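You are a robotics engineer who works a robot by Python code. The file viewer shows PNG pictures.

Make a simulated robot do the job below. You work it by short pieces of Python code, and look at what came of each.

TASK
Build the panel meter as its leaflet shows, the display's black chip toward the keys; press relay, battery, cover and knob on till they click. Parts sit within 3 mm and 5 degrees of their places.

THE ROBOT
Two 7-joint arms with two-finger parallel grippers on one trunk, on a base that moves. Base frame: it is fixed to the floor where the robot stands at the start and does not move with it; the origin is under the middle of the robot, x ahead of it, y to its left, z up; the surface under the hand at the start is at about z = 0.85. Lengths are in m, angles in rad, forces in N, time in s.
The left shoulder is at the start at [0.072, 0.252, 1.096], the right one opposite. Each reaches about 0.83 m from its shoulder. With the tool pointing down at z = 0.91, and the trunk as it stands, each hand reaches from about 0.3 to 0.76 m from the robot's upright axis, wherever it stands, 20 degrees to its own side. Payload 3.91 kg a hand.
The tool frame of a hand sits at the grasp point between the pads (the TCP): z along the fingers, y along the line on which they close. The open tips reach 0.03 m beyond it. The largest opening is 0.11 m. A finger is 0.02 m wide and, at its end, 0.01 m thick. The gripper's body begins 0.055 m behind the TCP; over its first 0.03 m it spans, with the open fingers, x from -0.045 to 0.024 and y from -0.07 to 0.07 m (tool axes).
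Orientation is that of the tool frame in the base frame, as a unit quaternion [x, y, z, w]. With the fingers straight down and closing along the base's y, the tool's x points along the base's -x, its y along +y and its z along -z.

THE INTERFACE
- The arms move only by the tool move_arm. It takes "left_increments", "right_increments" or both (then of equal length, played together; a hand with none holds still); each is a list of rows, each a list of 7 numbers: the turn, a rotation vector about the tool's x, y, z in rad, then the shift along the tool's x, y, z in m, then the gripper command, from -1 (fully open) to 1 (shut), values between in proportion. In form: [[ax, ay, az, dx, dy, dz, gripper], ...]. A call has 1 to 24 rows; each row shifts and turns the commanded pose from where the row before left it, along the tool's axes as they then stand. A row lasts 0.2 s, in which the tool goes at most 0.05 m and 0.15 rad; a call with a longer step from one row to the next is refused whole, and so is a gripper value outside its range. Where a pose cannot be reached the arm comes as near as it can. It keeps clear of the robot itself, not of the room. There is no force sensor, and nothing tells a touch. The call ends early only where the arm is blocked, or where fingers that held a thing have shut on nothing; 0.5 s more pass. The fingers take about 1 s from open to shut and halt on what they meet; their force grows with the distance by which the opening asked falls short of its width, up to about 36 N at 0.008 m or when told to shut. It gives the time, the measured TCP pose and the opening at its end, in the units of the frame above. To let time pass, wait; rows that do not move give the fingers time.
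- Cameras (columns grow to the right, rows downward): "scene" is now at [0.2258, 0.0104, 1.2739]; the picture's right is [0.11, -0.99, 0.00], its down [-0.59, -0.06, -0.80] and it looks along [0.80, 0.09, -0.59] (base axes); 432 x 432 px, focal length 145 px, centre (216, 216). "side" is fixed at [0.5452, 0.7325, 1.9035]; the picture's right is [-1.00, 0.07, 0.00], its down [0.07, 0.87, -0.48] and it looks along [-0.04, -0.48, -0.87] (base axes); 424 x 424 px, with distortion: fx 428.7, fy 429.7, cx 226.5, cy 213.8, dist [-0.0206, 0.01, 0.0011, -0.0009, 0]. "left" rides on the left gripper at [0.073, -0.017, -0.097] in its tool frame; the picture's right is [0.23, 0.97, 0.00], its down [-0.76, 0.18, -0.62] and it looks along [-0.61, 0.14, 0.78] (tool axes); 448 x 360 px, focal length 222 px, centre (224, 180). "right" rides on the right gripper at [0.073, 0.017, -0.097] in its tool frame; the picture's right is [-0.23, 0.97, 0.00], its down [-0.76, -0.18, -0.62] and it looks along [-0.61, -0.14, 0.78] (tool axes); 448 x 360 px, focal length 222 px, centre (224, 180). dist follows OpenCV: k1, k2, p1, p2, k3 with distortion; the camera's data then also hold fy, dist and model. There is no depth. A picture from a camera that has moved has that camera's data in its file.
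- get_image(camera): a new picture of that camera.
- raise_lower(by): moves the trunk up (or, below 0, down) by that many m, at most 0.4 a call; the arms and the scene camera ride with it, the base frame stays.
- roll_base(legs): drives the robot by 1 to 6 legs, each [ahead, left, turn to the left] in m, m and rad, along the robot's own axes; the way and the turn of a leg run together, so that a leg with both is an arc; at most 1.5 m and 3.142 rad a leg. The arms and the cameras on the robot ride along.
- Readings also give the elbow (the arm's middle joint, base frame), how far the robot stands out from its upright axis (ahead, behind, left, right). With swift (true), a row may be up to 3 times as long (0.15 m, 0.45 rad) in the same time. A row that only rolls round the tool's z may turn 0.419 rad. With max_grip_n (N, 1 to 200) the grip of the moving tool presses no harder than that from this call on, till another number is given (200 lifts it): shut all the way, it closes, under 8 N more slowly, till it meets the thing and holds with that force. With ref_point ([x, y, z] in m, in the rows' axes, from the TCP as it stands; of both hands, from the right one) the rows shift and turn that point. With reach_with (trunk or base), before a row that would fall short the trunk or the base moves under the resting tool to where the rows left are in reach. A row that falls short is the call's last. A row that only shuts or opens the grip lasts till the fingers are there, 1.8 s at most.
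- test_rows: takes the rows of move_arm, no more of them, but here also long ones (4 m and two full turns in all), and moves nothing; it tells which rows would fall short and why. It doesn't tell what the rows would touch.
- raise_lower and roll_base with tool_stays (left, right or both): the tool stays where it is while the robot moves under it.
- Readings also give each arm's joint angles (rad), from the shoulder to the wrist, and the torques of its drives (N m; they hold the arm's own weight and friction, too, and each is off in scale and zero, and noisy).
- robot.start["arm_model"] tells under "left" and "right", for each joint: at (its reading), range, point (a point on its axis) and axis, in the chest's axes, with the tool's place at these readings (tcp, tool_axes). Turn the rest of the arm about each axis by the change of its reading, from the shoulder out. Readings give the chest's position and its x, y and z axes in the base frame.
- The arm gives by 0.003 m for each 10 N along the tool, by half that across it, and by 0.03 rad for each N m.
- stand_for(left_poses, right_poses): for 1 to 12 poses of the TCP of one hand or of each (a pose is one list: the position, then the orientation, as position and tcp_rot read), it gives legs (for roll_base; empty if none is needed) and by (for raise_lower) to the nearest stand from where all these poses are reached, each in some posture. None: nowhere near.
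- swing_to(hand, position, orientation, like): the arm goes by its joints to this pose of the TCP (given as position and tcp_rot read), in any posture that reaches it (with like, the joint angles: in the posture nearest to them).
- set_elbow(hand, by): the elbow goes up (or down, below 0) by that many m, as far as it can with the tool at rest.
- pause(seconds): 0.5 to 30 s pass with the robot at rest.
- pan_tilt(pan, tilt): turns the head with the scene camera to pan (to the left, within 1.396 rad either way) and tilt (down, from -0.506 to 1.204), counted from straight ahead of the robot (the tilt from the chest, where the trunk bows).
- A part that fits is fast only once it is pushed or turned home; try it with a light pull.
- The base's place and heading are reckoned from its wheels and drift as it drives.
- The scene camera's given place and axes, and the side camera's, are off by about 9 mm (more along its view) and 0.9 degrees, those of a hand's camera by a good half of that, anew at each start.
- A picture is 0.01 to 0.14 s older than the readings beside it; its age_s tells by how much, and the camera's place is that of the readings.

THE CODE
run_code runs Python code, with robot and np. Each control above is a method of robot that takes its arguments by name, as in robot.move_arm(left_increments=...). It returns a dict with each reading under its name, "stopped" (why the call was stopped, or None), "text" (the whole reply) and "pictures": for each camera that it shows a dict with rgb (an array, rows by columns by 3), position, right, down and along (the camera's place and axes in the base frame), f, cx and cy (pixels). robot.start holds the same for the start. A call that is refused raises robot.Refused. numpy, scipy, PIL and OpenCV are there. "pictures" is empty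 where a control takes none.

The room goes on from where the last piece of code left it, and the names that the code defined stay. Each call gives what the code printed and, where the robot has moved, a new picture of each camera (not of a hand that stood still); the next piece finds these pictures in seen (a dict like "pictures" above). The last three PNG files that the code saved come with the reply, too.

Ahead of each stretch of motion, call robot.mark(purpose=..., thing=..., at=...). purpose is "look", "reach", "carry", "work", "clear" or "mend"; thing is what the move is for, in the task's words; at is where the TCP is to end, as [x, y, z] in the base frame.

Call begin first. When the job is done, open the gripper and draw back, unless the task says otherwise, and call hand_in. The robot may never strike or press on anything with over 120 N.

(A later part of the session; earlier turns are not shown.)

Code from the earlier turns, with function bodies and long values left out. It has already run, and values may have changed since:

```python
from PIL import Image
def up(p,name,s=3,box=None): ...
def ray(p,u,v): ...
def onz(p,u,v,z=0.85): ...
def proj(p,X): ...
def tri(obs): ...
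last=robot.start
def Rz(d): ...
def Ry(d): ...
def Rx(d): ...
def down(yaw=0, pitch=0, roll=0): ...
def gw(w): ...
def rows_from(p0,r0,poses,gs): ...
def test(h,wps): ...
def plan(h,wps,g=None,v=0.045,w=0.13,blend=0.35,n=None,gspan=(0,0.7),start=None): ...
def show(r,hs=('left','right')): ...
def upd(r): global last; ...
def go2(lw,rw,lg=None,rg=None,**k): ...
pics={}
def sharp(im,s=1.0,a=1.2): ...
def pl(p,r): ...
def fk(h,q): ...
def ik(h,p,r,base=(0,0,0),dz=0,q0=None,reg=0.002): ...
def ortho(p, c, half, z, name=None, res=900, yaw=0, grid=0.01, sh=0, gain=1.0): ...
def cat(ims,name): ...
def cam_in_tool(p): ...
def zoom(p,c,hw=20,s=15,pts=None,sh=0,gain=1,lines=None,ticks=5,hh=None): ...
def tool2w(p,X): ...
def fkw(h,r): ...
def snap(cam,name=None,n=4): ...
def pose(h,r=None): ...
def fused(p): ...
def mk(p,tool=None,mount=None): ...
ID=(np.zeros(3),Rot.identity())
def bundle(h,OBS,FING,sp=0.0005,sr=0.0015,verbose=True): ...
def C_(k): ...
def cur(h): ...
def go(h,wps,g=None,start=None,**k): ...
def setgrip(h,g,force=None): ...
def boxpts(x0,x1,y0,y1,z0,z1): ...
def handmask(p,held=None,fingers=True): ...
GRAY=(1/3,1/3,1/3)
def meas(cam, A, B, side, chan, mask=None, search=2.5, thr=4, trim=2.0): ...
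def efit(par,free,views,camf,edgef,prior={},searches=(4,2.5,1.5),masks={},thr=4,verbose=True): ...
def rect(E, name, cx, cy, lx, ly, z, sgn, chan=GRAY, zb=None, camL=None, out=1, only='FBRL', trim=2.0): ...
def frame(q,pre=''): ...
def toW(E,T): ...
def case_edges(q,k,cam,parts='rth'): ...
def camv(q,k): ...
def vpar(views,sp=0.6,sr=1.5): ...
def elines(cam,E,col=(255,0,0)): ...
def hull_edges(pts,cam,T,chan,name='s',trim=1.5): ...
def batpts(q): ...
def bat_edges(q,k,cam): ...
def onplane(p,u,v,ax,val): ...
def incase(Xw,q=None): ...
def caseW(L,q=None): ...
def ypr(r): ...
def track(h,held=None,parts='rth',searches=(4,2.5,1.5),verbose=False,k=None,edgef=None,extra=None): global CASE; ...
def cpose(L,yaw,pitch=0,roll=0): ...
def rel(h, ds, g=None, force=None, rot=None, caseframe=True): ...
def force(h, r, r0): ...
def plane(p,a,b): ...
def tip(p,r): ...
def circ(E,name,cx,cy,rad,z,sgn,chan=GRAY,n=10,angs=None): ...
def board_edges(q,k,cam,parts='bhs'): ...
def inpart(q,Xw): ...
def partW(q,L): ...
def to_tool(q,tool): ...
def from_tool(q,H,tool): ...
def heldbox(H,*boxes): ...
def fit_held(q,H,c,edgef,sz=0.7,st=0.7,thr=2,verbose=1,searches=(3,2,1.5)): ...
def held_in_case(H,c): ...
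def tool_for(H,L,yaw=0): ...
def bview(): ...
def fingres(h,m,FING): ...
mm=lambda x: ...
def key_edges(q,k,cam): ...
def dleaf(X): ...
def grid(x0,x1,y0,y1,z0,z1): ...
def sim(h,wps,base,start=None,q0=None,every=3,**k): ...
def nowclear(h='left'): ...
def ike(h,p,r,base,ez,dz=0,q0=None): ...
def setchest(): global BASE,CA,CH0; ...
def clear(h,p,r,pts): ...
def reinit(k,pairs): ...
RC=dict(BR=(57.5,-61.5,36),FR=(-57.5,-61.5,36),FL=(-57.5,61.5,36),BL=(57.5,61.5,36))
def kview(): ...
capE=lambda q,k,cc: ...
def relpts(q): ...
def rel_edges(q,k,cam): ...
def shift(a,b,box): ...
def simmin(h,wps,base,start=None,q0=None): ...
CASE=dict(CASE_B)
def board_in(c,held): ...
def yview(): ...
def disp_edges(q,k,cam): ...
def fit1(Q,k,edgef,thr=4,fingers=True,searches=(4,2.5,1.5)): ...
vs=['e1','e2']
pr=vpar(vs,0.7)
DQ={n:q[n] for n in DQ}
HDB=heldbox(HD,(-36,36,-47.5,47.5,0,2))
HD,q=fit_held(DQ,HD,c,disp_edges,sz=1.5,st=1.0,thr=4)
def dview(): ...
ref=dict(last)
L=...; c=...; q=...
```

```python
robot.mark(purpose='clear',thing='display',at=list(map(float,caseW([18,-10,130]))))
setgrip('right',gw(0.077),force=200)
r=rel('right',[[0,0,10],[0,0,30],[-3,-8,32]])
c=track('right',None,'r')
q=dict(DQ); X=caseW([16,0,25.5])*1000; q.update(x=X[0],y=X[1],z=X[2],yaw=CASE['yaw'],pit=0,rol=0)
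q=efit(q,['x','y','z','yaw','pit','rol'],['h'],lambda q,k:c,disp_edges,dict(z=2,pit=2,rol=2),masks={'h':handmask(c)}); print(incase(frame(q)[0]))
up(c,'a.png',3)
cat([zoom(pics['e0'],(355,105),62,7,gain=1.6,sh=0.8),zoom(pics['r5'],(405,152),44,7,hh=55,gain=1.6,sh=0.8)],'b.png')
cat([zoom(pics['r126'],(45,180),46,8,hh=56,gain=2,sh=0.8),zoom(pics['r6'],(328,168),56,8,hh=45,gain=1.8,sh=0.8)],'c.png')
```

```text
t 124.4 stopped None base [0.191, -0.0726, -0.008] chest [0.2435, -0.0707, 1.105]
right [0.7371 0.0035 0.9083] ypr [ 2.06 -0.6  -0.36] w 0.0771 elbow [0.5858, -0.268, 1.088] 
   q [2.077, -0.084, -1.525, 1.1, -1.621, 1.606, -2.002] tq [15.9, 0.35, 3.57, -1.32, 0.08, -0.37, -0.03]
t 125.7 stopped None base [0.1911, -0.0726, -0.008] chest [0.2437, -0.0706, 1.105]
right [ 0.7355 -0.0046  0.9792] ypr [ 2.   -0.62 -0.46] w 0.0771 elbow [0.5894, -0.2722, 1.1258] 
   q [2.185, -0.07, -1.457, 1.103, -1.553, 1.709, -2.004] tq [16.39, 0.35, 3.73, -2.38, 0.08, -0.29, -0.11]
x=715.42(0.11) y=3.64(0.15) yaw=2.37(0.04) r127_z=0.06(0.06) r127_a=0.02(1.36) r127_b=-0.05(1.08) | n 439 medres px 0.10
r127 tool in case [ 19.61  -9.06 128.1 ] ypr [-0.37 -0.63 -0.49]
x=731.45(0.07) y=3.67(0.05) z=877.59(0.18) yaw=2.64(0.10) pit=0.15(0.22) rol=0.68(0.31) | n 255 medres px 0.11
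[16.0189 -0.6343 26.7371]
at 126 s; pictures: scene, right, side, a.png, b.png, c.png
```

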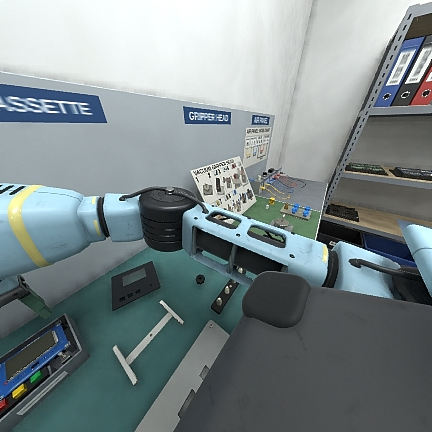

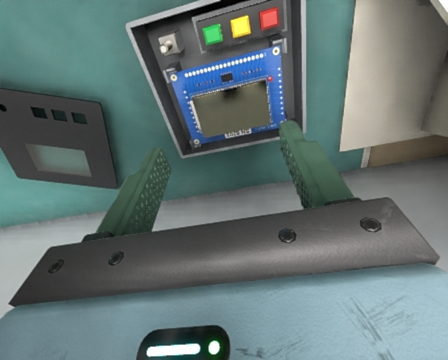

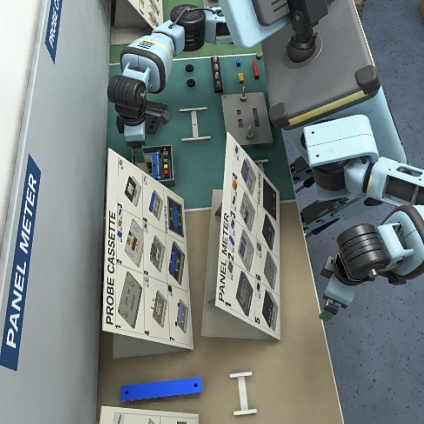

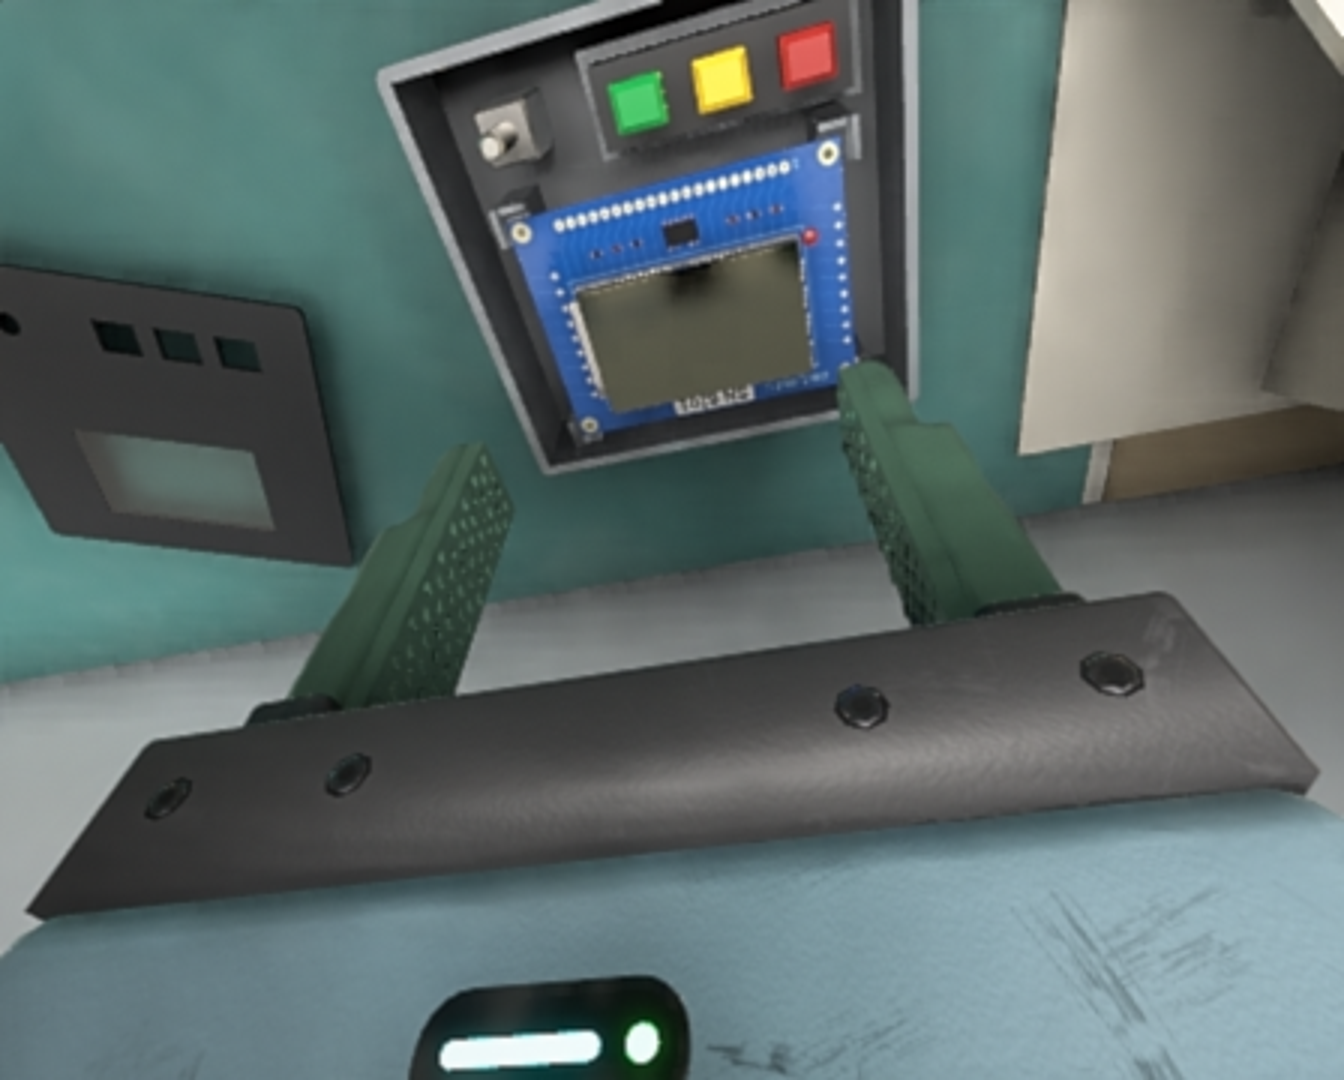

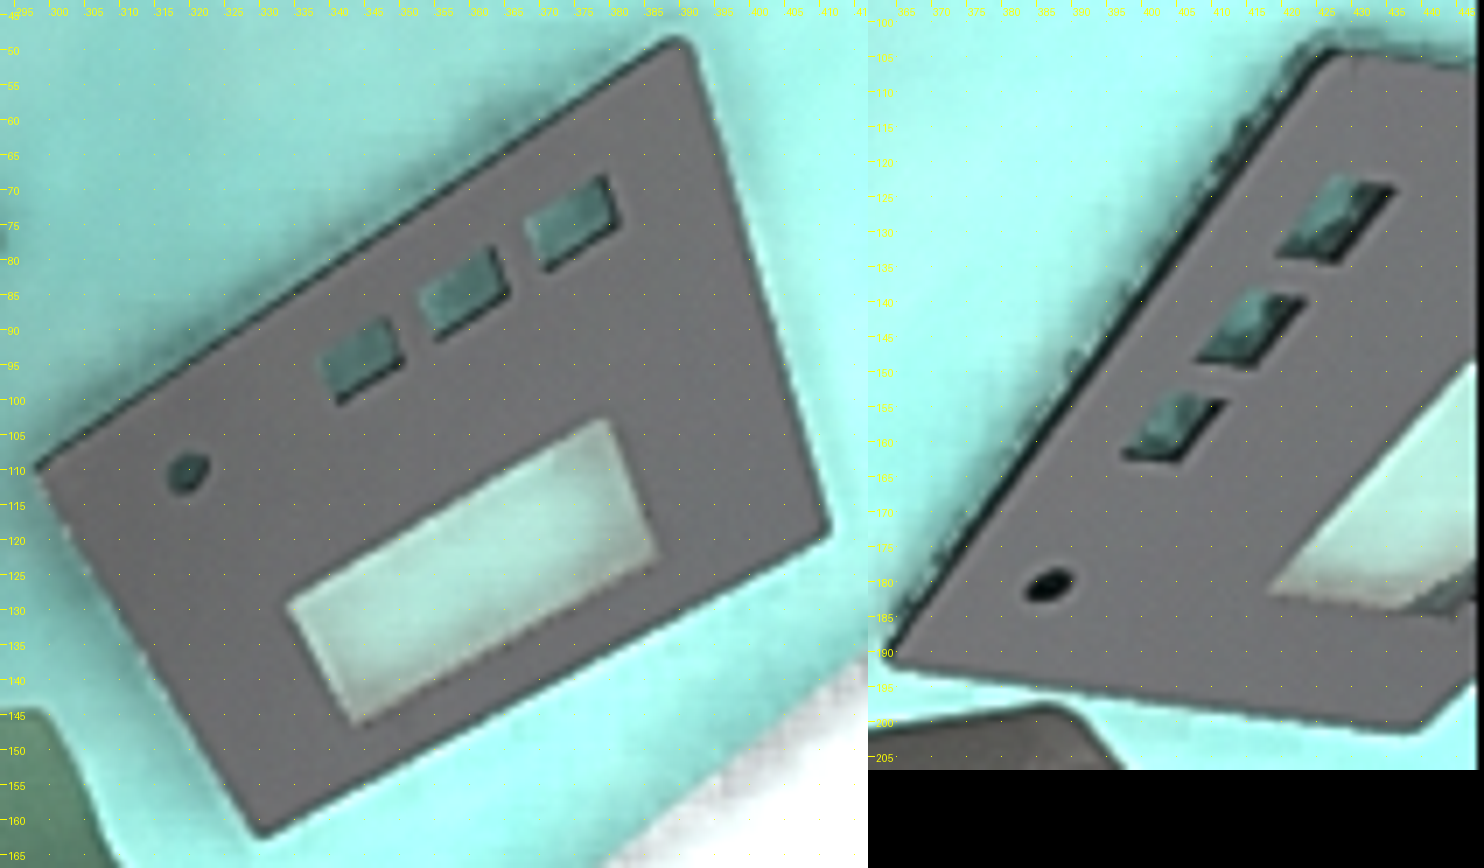

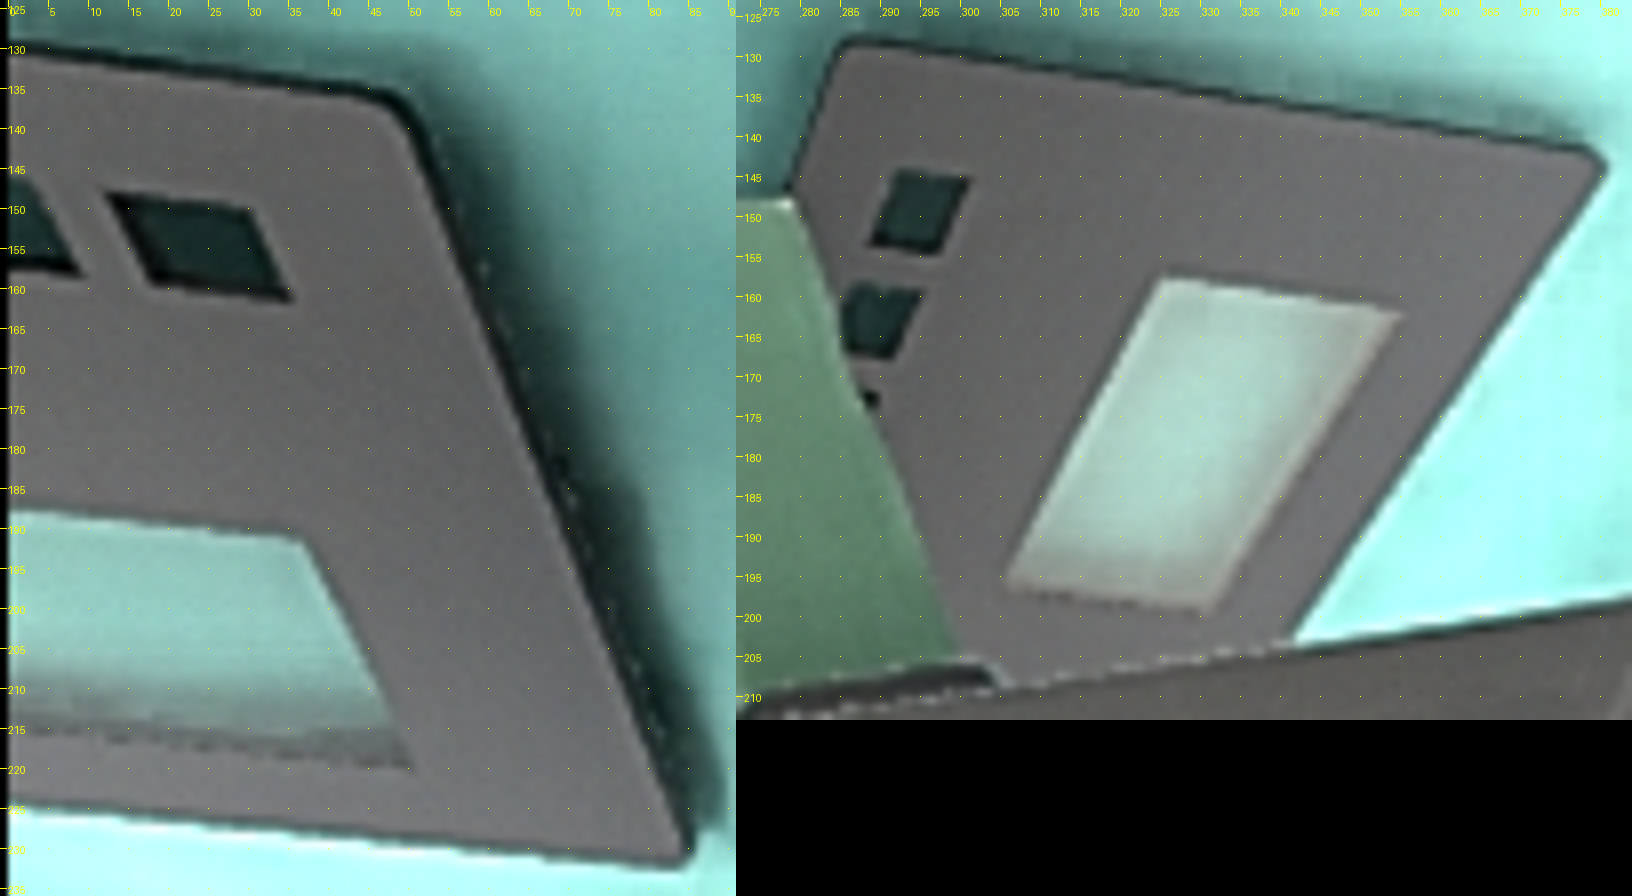

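```python
import inspect
snap('side','d4',4); snap('scene','s4',4); snap('right','r128',4)
cat([up(pics['d4']['rgb'],2) if False else Image.fromarray(np.uint8(pics['d4']['rgb'])).resize((848,848),Image.BICUBIC), Image.fromarray(np.uint8(pics['s4']['rgb'])).resize((864,864),Image.BICUBIC)],'a.png')
cat([Image.fromarray(np.uint8(pics[k]['rgb'])).resize((896,720),Image.BICUBIC) for k in ('e0','r128')],'b.png')
```

```text
at 126 s; pictures: a.png, b.png
```

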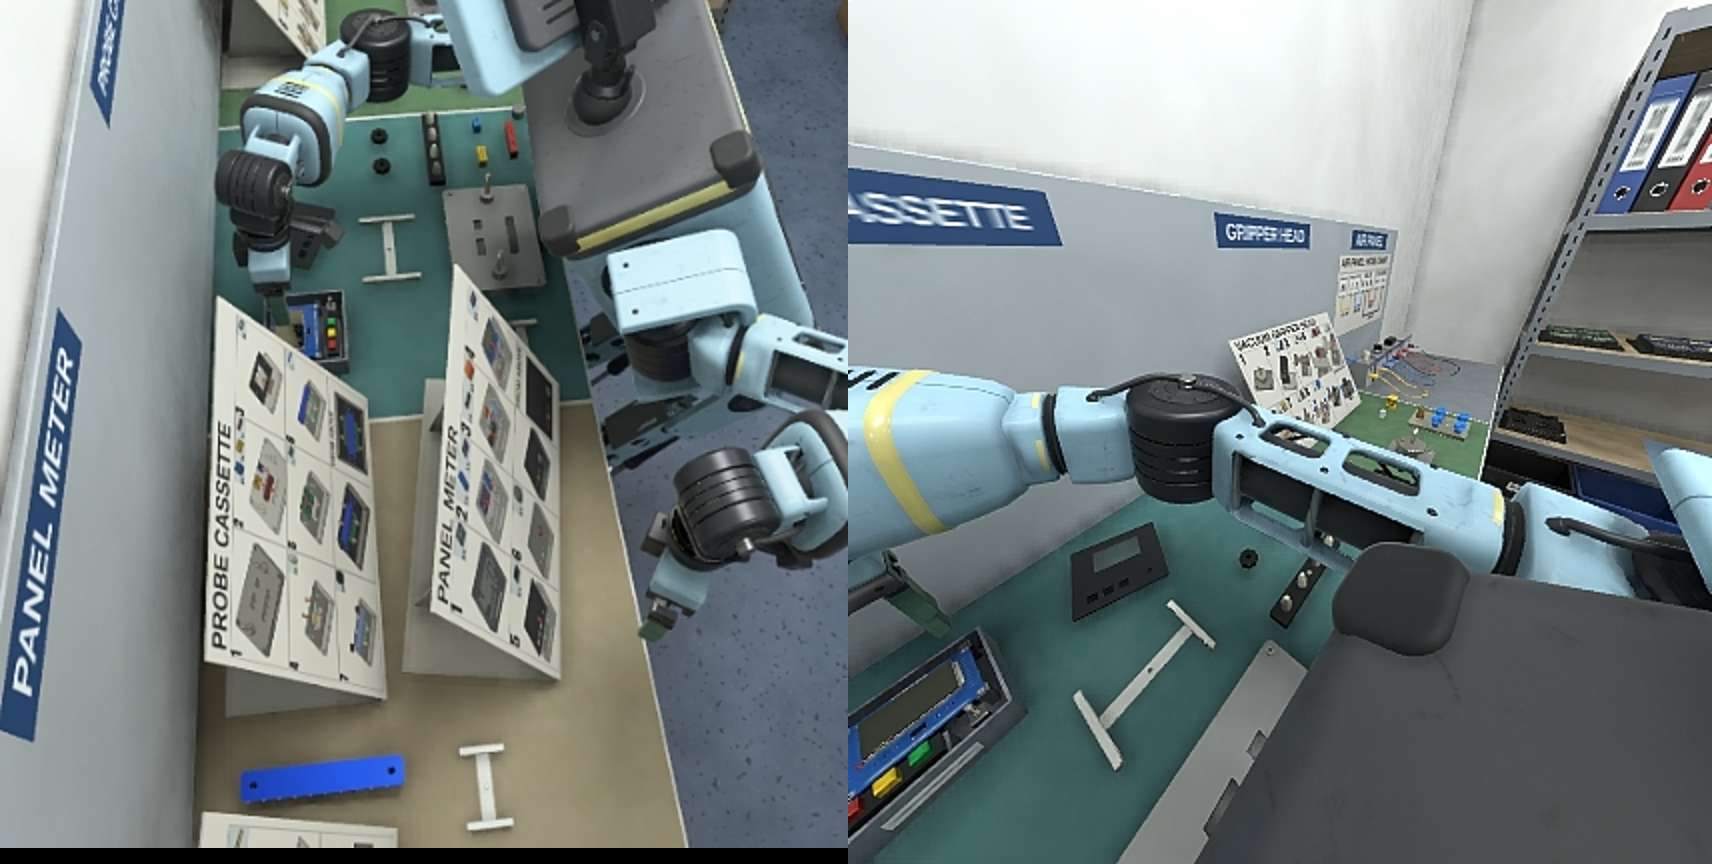

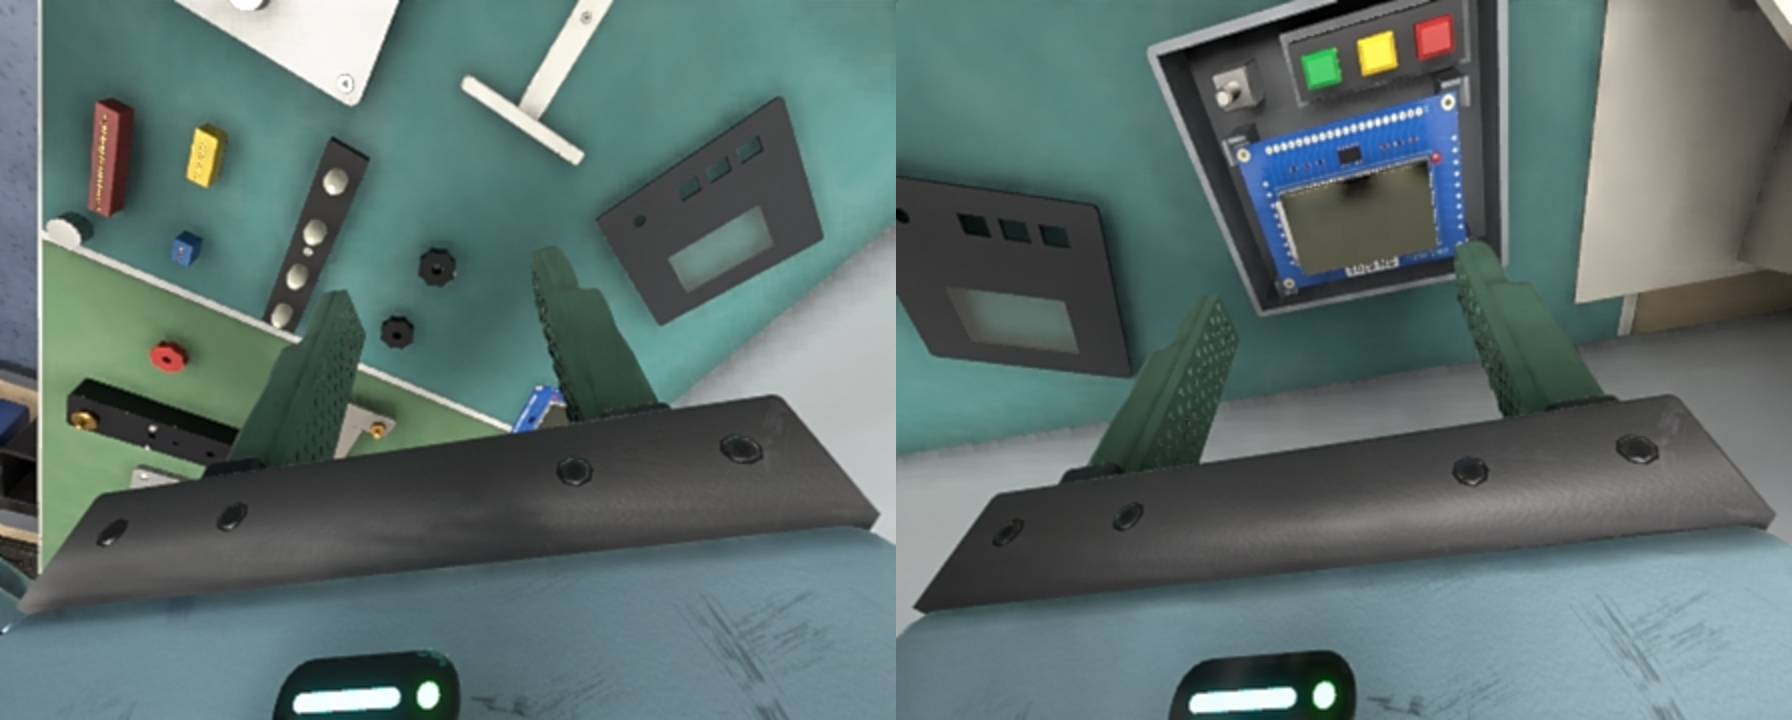

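```python
for k in ('e0','e1','e2','e3','e4','r123','r124','r125','r126','r127','r128','r5','r6'):
    rd=pics[k]['rd']; print(k,[ (n,np.round(v,4)) for n,v in rd.items() if 'base' in n], np.round(C_(k)['position'],3))
a=zoom(pics['e0'],(355,105),65,7,gain=1.8); b=zoom(pics['r128'],(62,138),65,7,gain=1.8); cat([a,b],'a.png')
a=zoom(pics['s4'],(136,286),35,13,gain=1.8); a.save('b.png')
```

```text
e0 [] [ 0.52  -0.2    1.171]
e1 [] [ 0.709 -0.43   1.042]
e2 [] [ 0.717 -0.43   0.986]
e3 [] [ 0.717 -0.429  0.985]
e4 [] [0.66  0.013 1.08 ]
r123 [] [0.661 0.021 1.034]
r124 [] [0.66  0.021 1.014]
r125 [] [0.66  0.02  1.011]
r126 [] [0.661 0.02  1.009]
r127 [] [0.659 0.013 1.079]
r128 [] [0.659 0.013 1.079]
r5 [] [ 0.517 -0.013  1.092]
r6 [] [ 0.666 -0.015  1.092]
at 126 s; pictures: a.png, b.png
```

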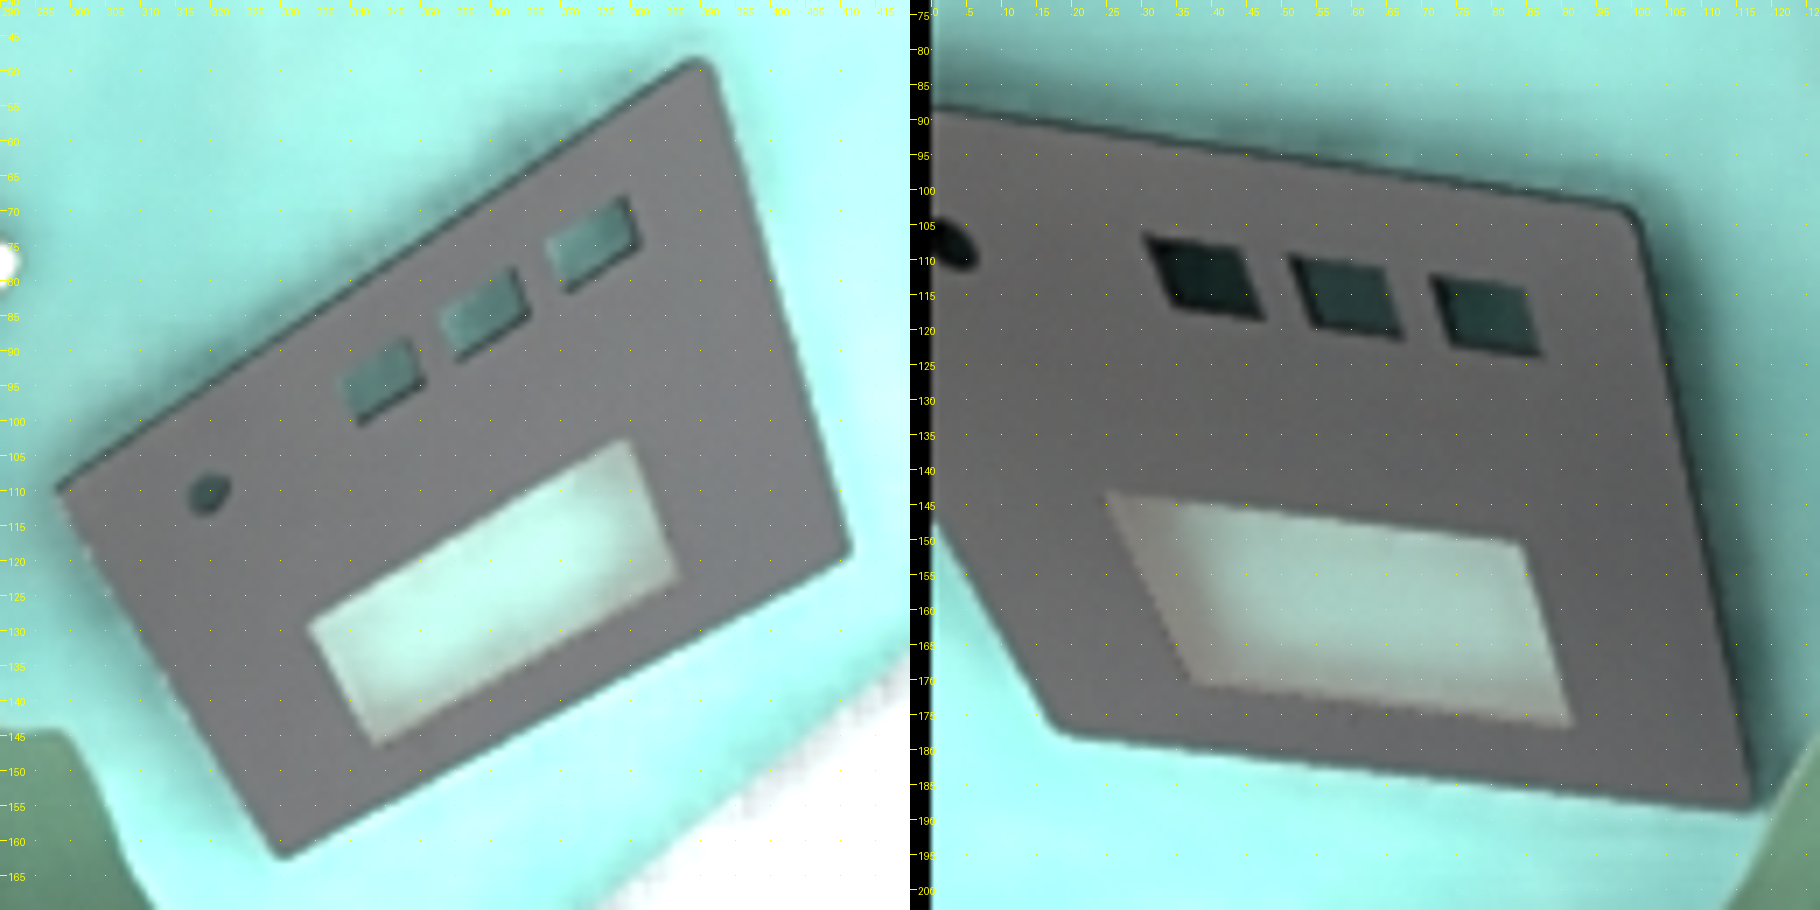

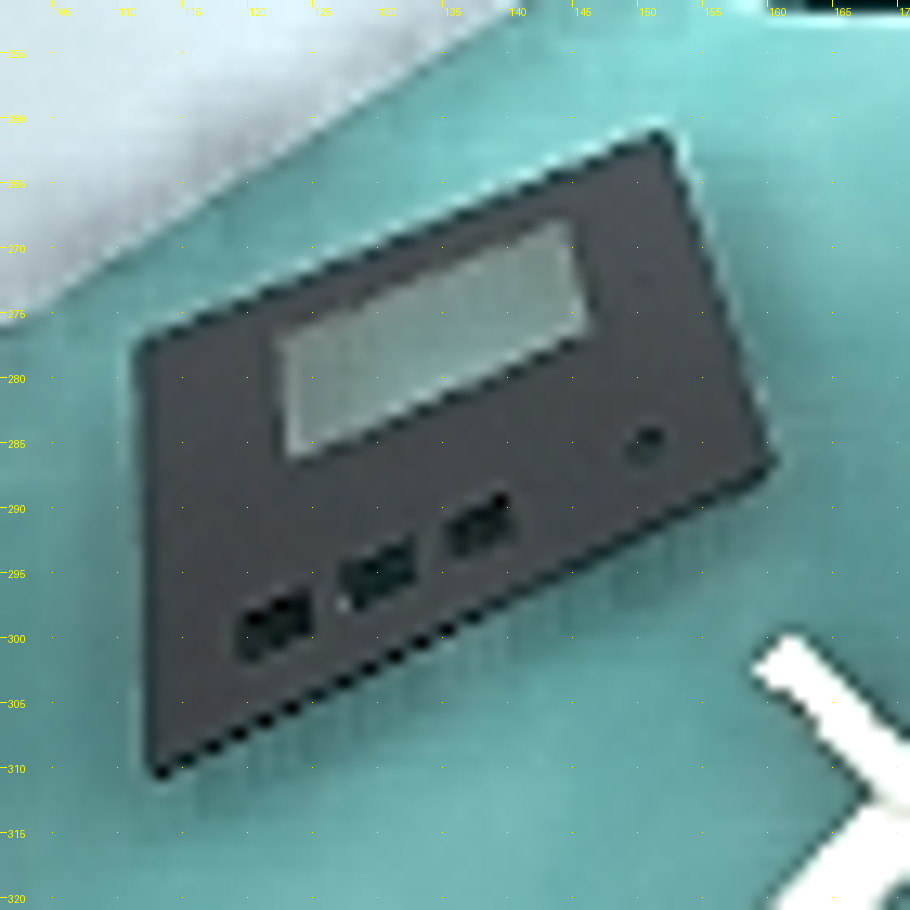

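```python
A=C_('e0');B=C_('r128')
prs={'FL':((391.2,47.2),(100.3,102.8)),'BL':((411.8,118.7),(117.6,189.3)),'BR':((330,163.2),(17.5,177.8)),
'wFR':((333.5,129.2),(24.3,142.8)),'wFL':((379.8,102.3),(84.5,150.5)),'wBL':((387.2,122.5),(91.7,176.9)),'wBR':((343.5,146.8),(37.2,170.5)),
'k3':((379.6,67.7),(84.5,114)),'k1':((341,100.8),(34.6,116.8))}
P={}
for n,(a,b) in prs.items():
    X,e=tri([(A,*a),(B,*b)]); P[n]=X; print(n,(X*1000).round(1),e)
print(np.linalg.norm(P['FL']-P['BL']),np.linalg.norm(P['BR']-P['BL']),np.linalg.norm(P['wFL']-P['wBL']),np.linalg.norm(P['wBR']-P['wBL']))
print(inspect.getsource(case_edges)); print(CASE); print(GRAY)
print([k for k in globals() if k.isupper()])
```

```text
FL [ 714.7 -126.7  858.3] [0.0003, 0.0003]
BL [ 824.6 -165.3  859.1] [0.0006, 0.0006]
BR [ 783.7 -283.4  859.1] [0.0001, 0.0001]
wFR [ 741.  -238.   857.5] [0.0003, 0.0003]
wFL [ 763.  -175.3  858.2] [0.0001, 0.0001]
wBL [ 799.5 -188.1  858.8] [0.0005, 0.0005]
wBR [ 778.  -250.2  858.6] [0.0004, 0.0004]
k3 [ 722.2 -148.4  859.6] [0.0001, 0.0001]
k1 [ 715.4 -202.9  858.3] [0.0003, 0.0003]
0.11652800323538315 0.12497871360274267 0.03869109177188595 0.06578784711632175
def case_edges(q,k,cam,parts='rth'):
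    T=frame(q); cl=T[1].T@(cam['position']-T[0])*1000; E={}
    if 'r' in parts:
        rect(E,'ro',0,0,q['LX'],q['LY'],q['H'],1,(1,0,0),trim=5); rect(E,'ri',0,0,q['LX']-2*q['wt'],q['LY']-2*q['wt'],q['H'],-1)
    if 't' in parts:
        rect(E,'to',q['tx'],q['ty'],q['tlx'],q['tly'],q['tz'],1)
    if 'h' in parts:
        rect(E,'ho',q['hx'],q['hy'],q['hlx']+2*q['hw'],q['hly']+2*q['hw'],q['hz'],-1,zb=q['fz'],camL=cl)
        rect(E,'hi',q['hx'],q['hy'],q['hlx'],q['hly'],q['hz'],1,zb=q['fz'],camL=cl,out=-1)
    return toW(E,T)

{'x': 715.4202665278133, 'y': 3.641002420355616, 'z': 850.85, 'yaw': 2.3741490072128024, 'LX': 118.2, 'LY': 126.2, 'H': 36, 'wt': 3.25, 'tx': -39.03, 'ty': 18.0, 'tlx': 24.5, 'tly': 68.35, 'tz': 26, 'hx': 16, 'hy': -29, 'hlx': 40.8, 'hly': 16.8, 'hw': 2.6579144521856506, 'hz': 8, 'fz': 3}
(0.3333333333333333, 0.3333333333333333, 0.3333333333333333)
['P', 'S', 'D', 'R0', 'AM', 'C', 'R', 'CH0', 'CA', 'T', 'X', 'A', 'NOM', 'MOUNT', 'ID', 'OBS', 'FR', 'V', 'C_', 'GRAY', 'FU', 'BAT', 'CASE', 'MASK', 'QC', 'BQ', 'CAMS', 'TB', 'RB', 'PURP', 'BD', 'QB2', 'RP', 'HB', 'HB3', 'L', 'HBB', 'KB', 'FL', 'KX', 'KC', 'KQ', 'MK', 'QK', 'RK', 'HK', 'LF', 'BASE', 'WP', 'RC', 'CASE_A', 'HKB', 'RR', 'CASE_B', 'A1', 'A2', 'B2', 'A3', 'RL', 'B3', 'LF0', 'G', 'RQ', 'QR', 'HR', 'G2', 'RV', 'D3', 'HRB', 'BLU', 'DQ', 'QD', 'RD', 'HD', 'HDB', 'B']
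at 126 s; pictures: none, as the robot has not moved
```

```python
GRN=(-1,1,0)
def cover_edges(q,k,cam,parts='owk',pre=''):
    T=frame(q,pre); cl=T[1].T@(cam['position']-T[0])*1000; E={}
    if 'o' in parts: rect(E,'o',0,0,q['cLX'],q['cLY'],0,-1,(0,1,0),zb=-q['ct'],camL=cl,trim=5)
    if 'w' in parts: rect(E,'w',q['wx'],q['wy'],q['wlx'],q['wly'],q['wz'],1,trim=3)
    if 'k' in parts:
        for i in range(3): rect(E,'k%d'%i,q['kx'],q['ky']+20*(i-1),q['klx'],q['kly'],0,-1,(1,0,0),trim=2)
    return toW(E,T)
CV=dict(x=749.3,y=-205,z=858.8,yaw=-19.2,cLX=118,cLY=126,ct=2,wx=16,wy=0,wlx=38,wly=66,wz=0,kx=-39,ky=18,klx=12.5,kly=14.5)
V=['e0','r128','r126','r123']
pr=vpar(V,0.5,1.5); q=dict(CV); q.update({n:0 for n in pr})
mk_={k:handmask(pics[k]) for k in V}
q=efit(q,['x','y','z','yaw','cLX','cLY','ct','wx','wy','wlx','wly','wz','kx','ky','klx','kly']+list(pr),V,camv,cover_edges,pr,searches=(3,2,1.5),masks=mk_,thr=3)
QV=q
ims=[]
for k,c in (('e0',(355,105)),('r128',(62,138))):
    cam=camv(q,k); ims.append(zoom(pics[k],c,65,7,gain=1.5,lines=elines(cam,cover_edges(q,k,cam))))
cat(ims,'a.png')
cat([zoom(pics['r128'],(150,175),40,11,gain=1.6),zoom(pics['r128'],(305,155),40,11,gain=1.6)],'b.png')
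cat([zoom(pics['s4'],(35,300),25,16,gain=1.6),zoom(pics['d4'],(330,305),25,16,gain=1.6)],'c.png')
```

```text
x=749.71(0.50) y=-205.97(0.70) z=859.71(0.78) yaw=-19.22(0.08) cLX=117.21(0.37) cLY=125.26(0.34) ct=4.07(0.28) wx=21.48(0.17) wy=-0.48(0.13) wlx=37.92(0.19) wly=65.59(0.23) wz=-0.91(0.17) kx=-39.00(0.15) ky=18.14(0.15) klx=11.56(0.11) kly=13.47(0.11) e0_x=0.63(0.55) e0_y=-0.46(0.63) e0_z=0.02(0.44) e0_a=-1.38(1.91) e0_b=-0.39(1.25) e0_c=0.64(1.31) r128_x=-0.06(0.37) r128_y=-0.67(0.53) r128_z=-0.39(0.54) r128_a=-2.28(1.66) r128_b=-0.66(1.41) r128_c=-1.10(1.37) r126_x=-0.50(0.42) r126_y=0.56(0.56) r126_z=0.32(0.55) r126_a=-7.69(2.53) r126_b=-0.30(1.35) r126_c=-1.17(1.65) r123_x=0.03(0.36) r123_y=0.54(0.54) r123_z=0.01(0.44) r123_a=-3.83(2.07) r123_b=-1.51(1.67) r123_c=-0.28(1.25) | n 926 medres px 0.10
at 126 s; pictures: a.png, b.png, c.png
```

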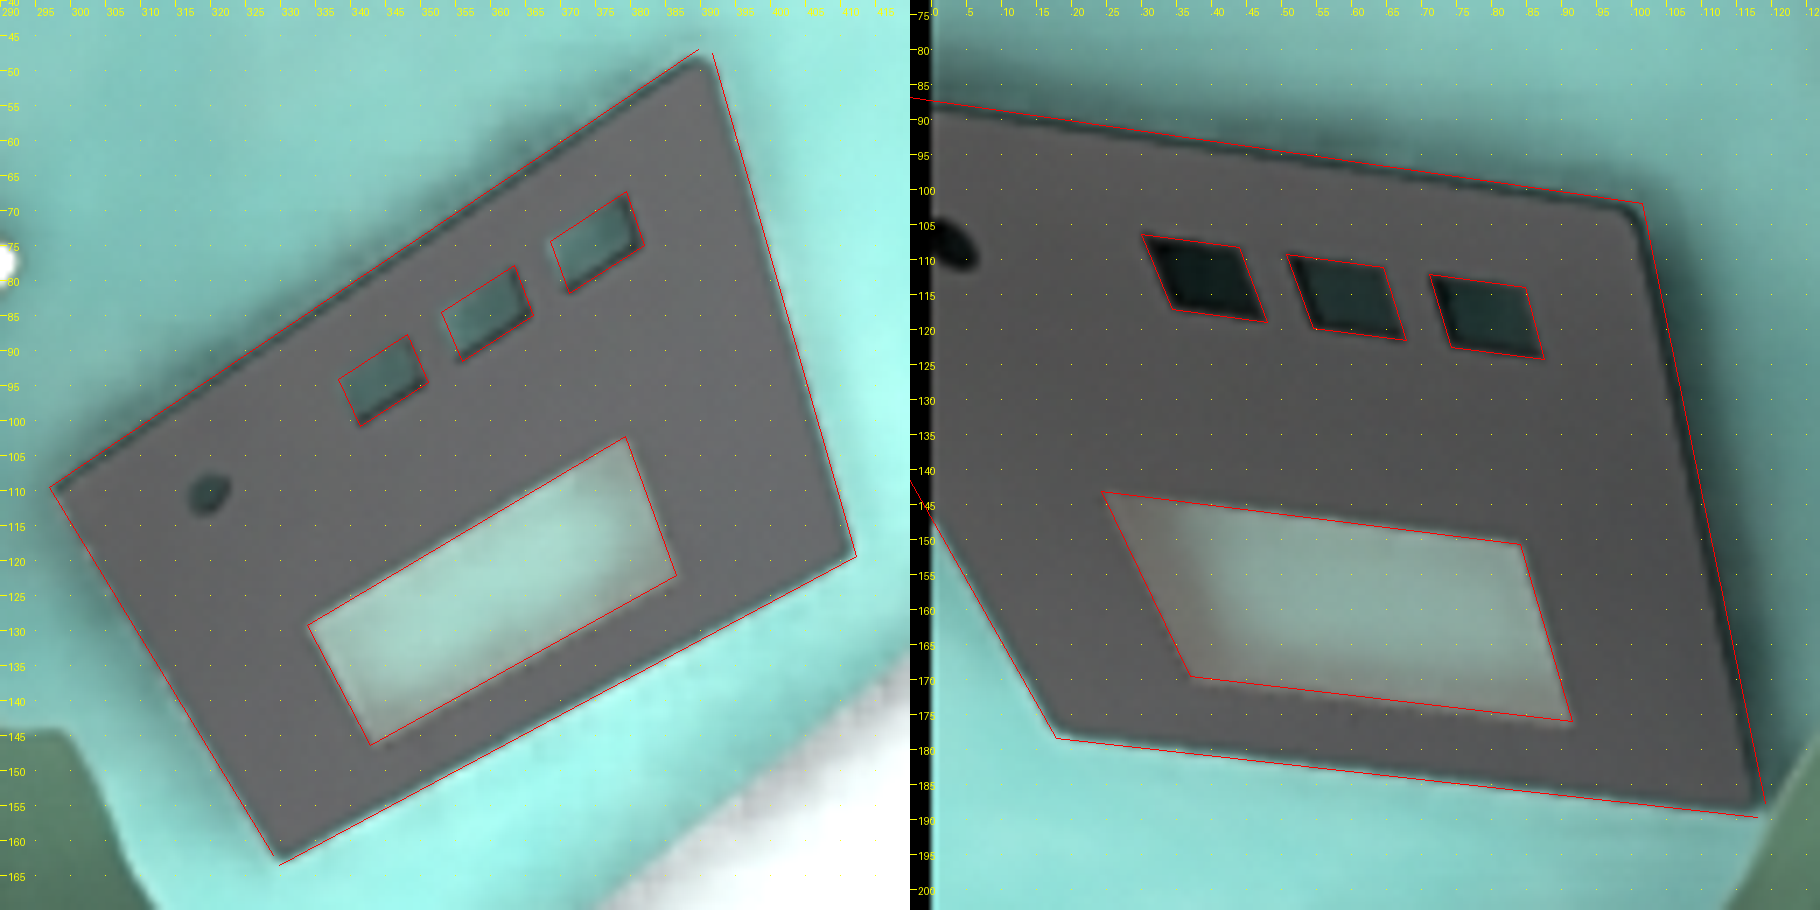

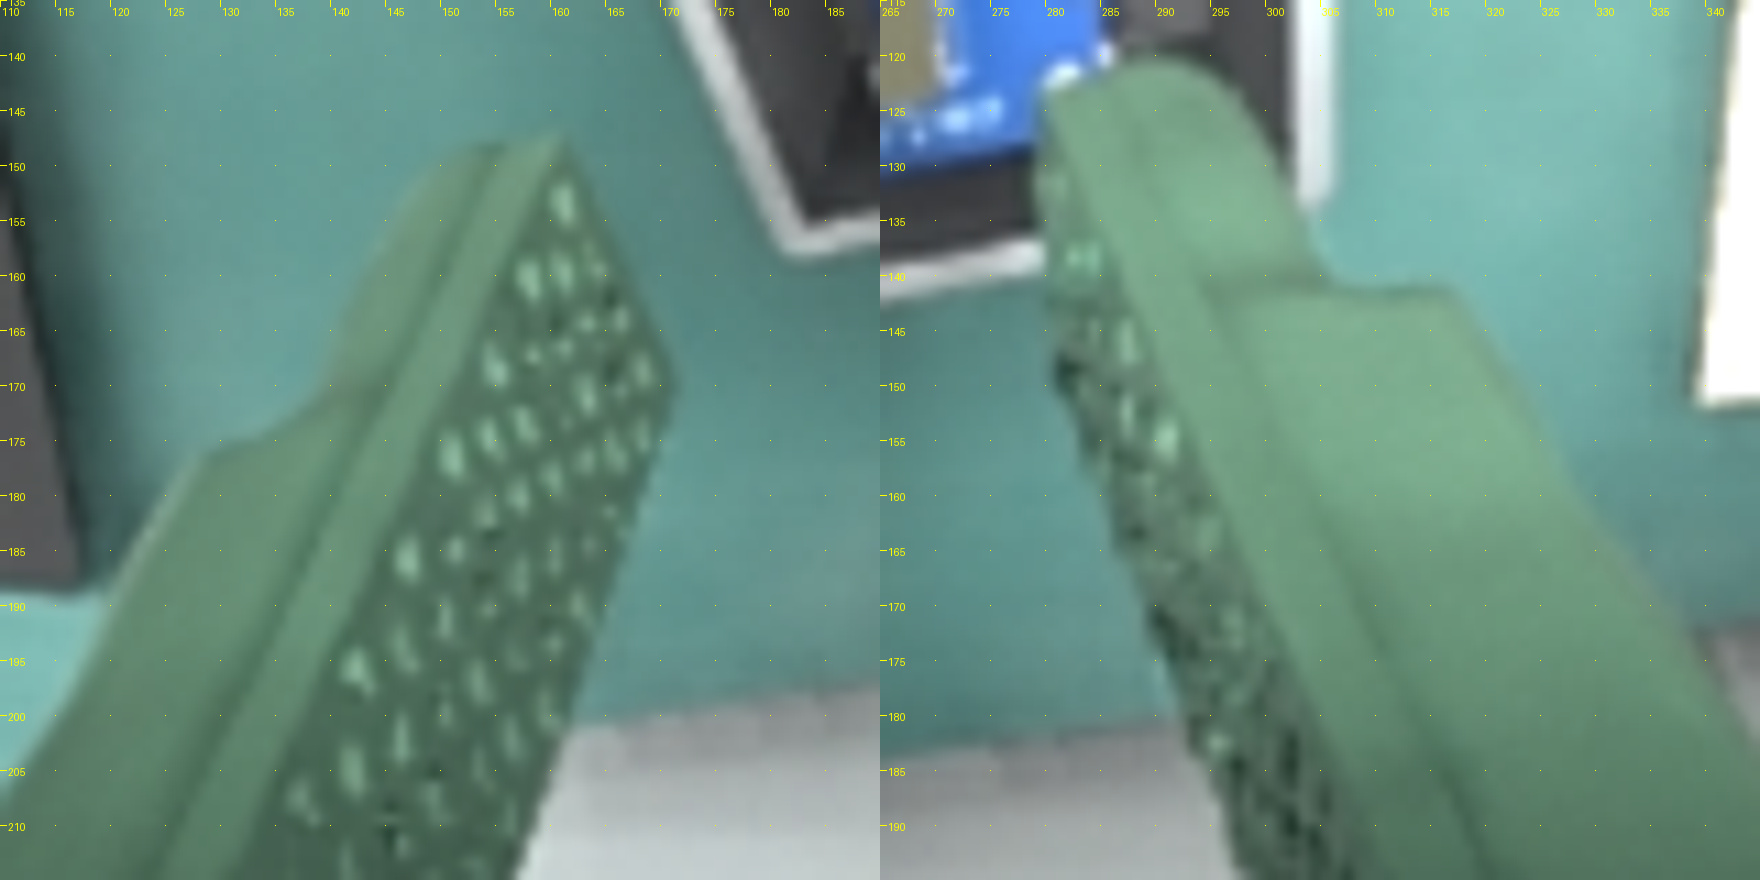

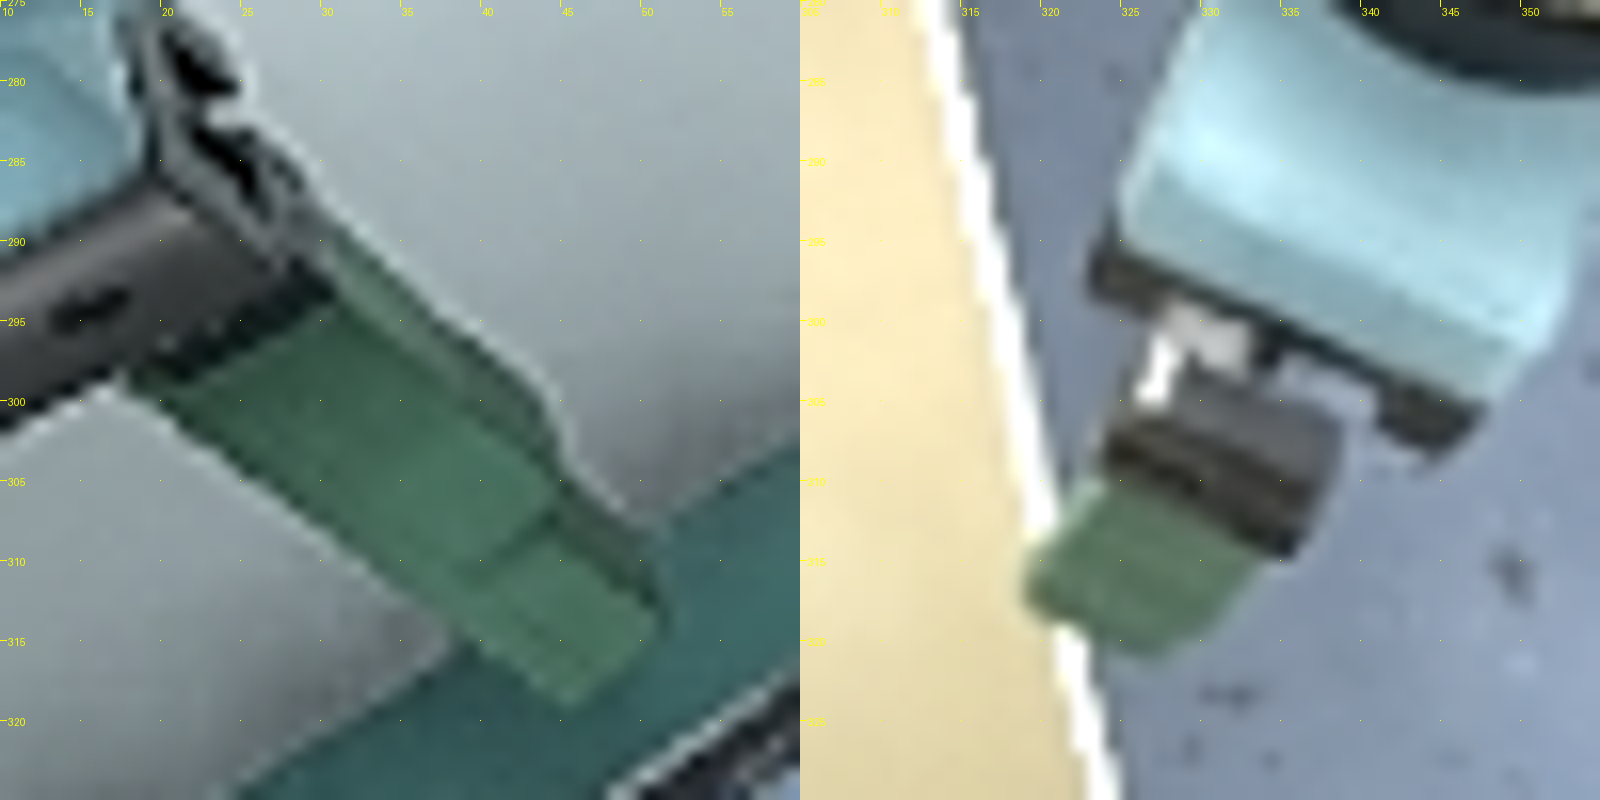

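```python
p=pics['r128']; c=mk(p,ID); w=p['w']; print(w,last['right_opening'] if 'right_opening' in last else [k for k in last])
print(proj(c,[[0.01,-w/2,0.03],[-0.01,-w/2,0.03],[0.01,w/2,0.03],[-0.01,w/2,0.03]]).round(1))
CV.update(x=749.9,y=-206.3,z=858.9,yaw=-19.22,ct=3,wx=21.5,wy=0,klx=12,kly=14,wz=0)
CORN=np.array([-0.010,0,0.030])
def cornerpose(Q,xyz,pitch,tilt=0):
    T=frame(Q); Rw=Rz(Q['yaw'])*Ry(tilt)*down(-90,pitch)
    return (T[0]+T[1]@np.array(xyz,float)/1000-Rw.apply(CORN),Rw)
setchest(); print(BASE)
for pit in (-25,-30,-40):
    print('pitch',pit)
    H1=cornerpose(CV,[14,-3.7,6],pit); H0=cornerpose(CV,[14,-3.7,45],pit)
    wps=[H0,H1]
    simmin('right',wps,BASE)
    P0=cornerpose(CV,[14,-3.7,75],pit); P1=cornerpose(CASE,[13,-3.7,75],pit,3.5); P2=cornerpose(CASE,[13,-3.7,38],pit,3.5)
    simmin('right',wps+[P0,P1,P2],BASE)
    print(H1[0],P2[0])
print([ (j['range']) for j in robot.start['arm_model']['right']['joints']] if 'joints' in robot.start['arm_model']['right'] else robot.start['arm_model']['right'])
```

```text
0.0771 ['stopped', 'text', 't', 'left_position', 'left_tcp_rot', 'left_gripper_width', 'left_joint angles', 'left_joint torques', 'left_elbow', 'right_position', 'right_tcp_rot', 'right_gripper_width', 'right_joint angles', 'right_joint torques', 'right_elbow', 'trunk travel left (down, up)', 'robot x, y, heading', 'stands out', 'chest position', 'chest axes', 'head pan, tilt', 'pictures', 'arm_model', "left joints allow a turn about the tool's z of", "right joints allow a turn about the tool's z of", 'stopped in leg 1']
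[[162.5 146.5]
 [173.1 170. ]
 [277.7 122.9]
 [279.9 149.9]]
(0.1911, -0.0726, 0)
pitch -25
{'upper': 170, 'fore': 79, 'wrist': 52, 'neck': 73, 'body': 42, 'cam': 59} err 0.0 [ 1.88  0.71 -1.34  1.66 -1.59  1.26 -0.33] [ 0.52 -0.52  1.04]
{'upper': 170, 'fore': 79, 'wrist': 52, 'neck': 73, 'body': 42, 'cam': 59} err 0.0 [ 1.96  0.15 -1.37  1.33 -1.5   1.35 -0.47] [ 0.59 -0.35  1.05]
[ 0.7607 -0.2178  0.8963] [ 0.7306 -0.0031  0.9202]
pitch -30
{'upper': 168, 'fore': 78, 'wrist': 51, 'neck': 72, 'body': 42, 'cam': 64} err 0.0 [ 1.83  0.75 -1.31  1.69 -1.57  1.18 -0.37] [ 0.51 -0.53  1.03]
{'upper': 167, 'fore': 78, 'wrist': 51, 'neck': 72, 'body': 42, 'cam': 64} err 0.0 [ 1.92  0.2  -1.34  1.37 -1.48  1.28 -0.49] [ 0.59 -0.36  1.04]
[ 0.7598 -0.2204  0.8959] [ 0.7307 -0.0058  0.9198]
pitch -40
{'upper': 164, 'fore': 76, 'wrist': 48, 'neck': 70, 'body': 43, 'cam': 74} err 0.0 [ 1.74  0.82 -1.24  1.72 -1.51  1.03 -0.46] [ 0.49 -0.55  1.02]
{'upper': 160, 'fore': 76, 'wrist': 48, 'neck': 70, 'body': 43, 'cam': 74} err 0.0 [ 1.85  0.28 -1.29  1.43 -1.44  1.16 -0.55] [ 0.58 -0.39  1.02]
[ 0.7581 -0.2254  0.8943] [ 0.7308 -0.0111  0.9182]
{'at': [2.35951, 0.54402, -1.15366, 1.87187, -1.15454, 2.00992, -1.67063], 'range': [[-1.15192, 2.96706], [-0.40143, 2.56563], [-2.56563, 2.56563], [0.03491, 2.51327], [-2.86234, 2.86234], [-2.00713, 2.00713], [-3.00197, 3.00197]], 'point': [[0.02, -0.182, 0.0], [0.02, -0.252, 0.0], [0.0802, -0.3037, 0.0606], [0.2221, -0.4008, 0.2207], [0.2265, -0.3201, 0.2842], [0.1983, -0.132, 0.3705], [0.2259, -0.132, 0.3229]], 'axis': [[0.0, -1.0, 0.0], [0.7094, 0.0, -0.7048], [0.6031, -0.5175, 0.607], [-0.7964, -0.3466, 0.4956], [-0.1349, 0.9006, 0.4132], [-0.8612, 0.0997, -0.4983], [0.5008, 0.0, -0.8655]], 'slides': [False, False, False, False, False, False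, False], 'tcp': [0.2935, -0.132, 0.206], 'tool_axes': [[-0.8655, -0.0001, -0.5008], [0.0, 1.0, 0.0], [0.5008, 0.0, -0.8655]]}
at 126 s; pictures: none, as the robot has not moved
```

```python
PIT=-30
H1=cornerpose(CV,[14.3,-3.7,5],PIT); H0=cornerpose(CV,[14.3,0,35],PIT)
robot.mark(purpose='reach',thing='cover',at=[float(v) for v in cornerpose(CV,[14.3,-3.7,-4],PIT)[0]])
r=go('right',[H0,H1],g=gw(0.096))
snap('right','c1',4); Image.fromarray(np.uint8(pics['c1']['rgb'])).resize((1344,1080),Image.BICUBIC).save('a.png')
```

```text
t 129.4 stopped None base [0.1911, -0.0726, -0.008] chest [0.2438, -0.0708, 1.1046]
right [ 0.7591 -0.2233  0.895 ] ypr [-109.01   29.87   -0.44] w 0.0963 elbow [0.5128, -0.5308, 1.0335] 
   q [1.833, 0.754, -1.302, 1.681, -1.559, 1.189, -0.384] tq [14.63, 1.48, 5.02, -0.16, 0.21, -0.69, -0.11]
at 129 s; pictures: scene, right, side, a.png
```

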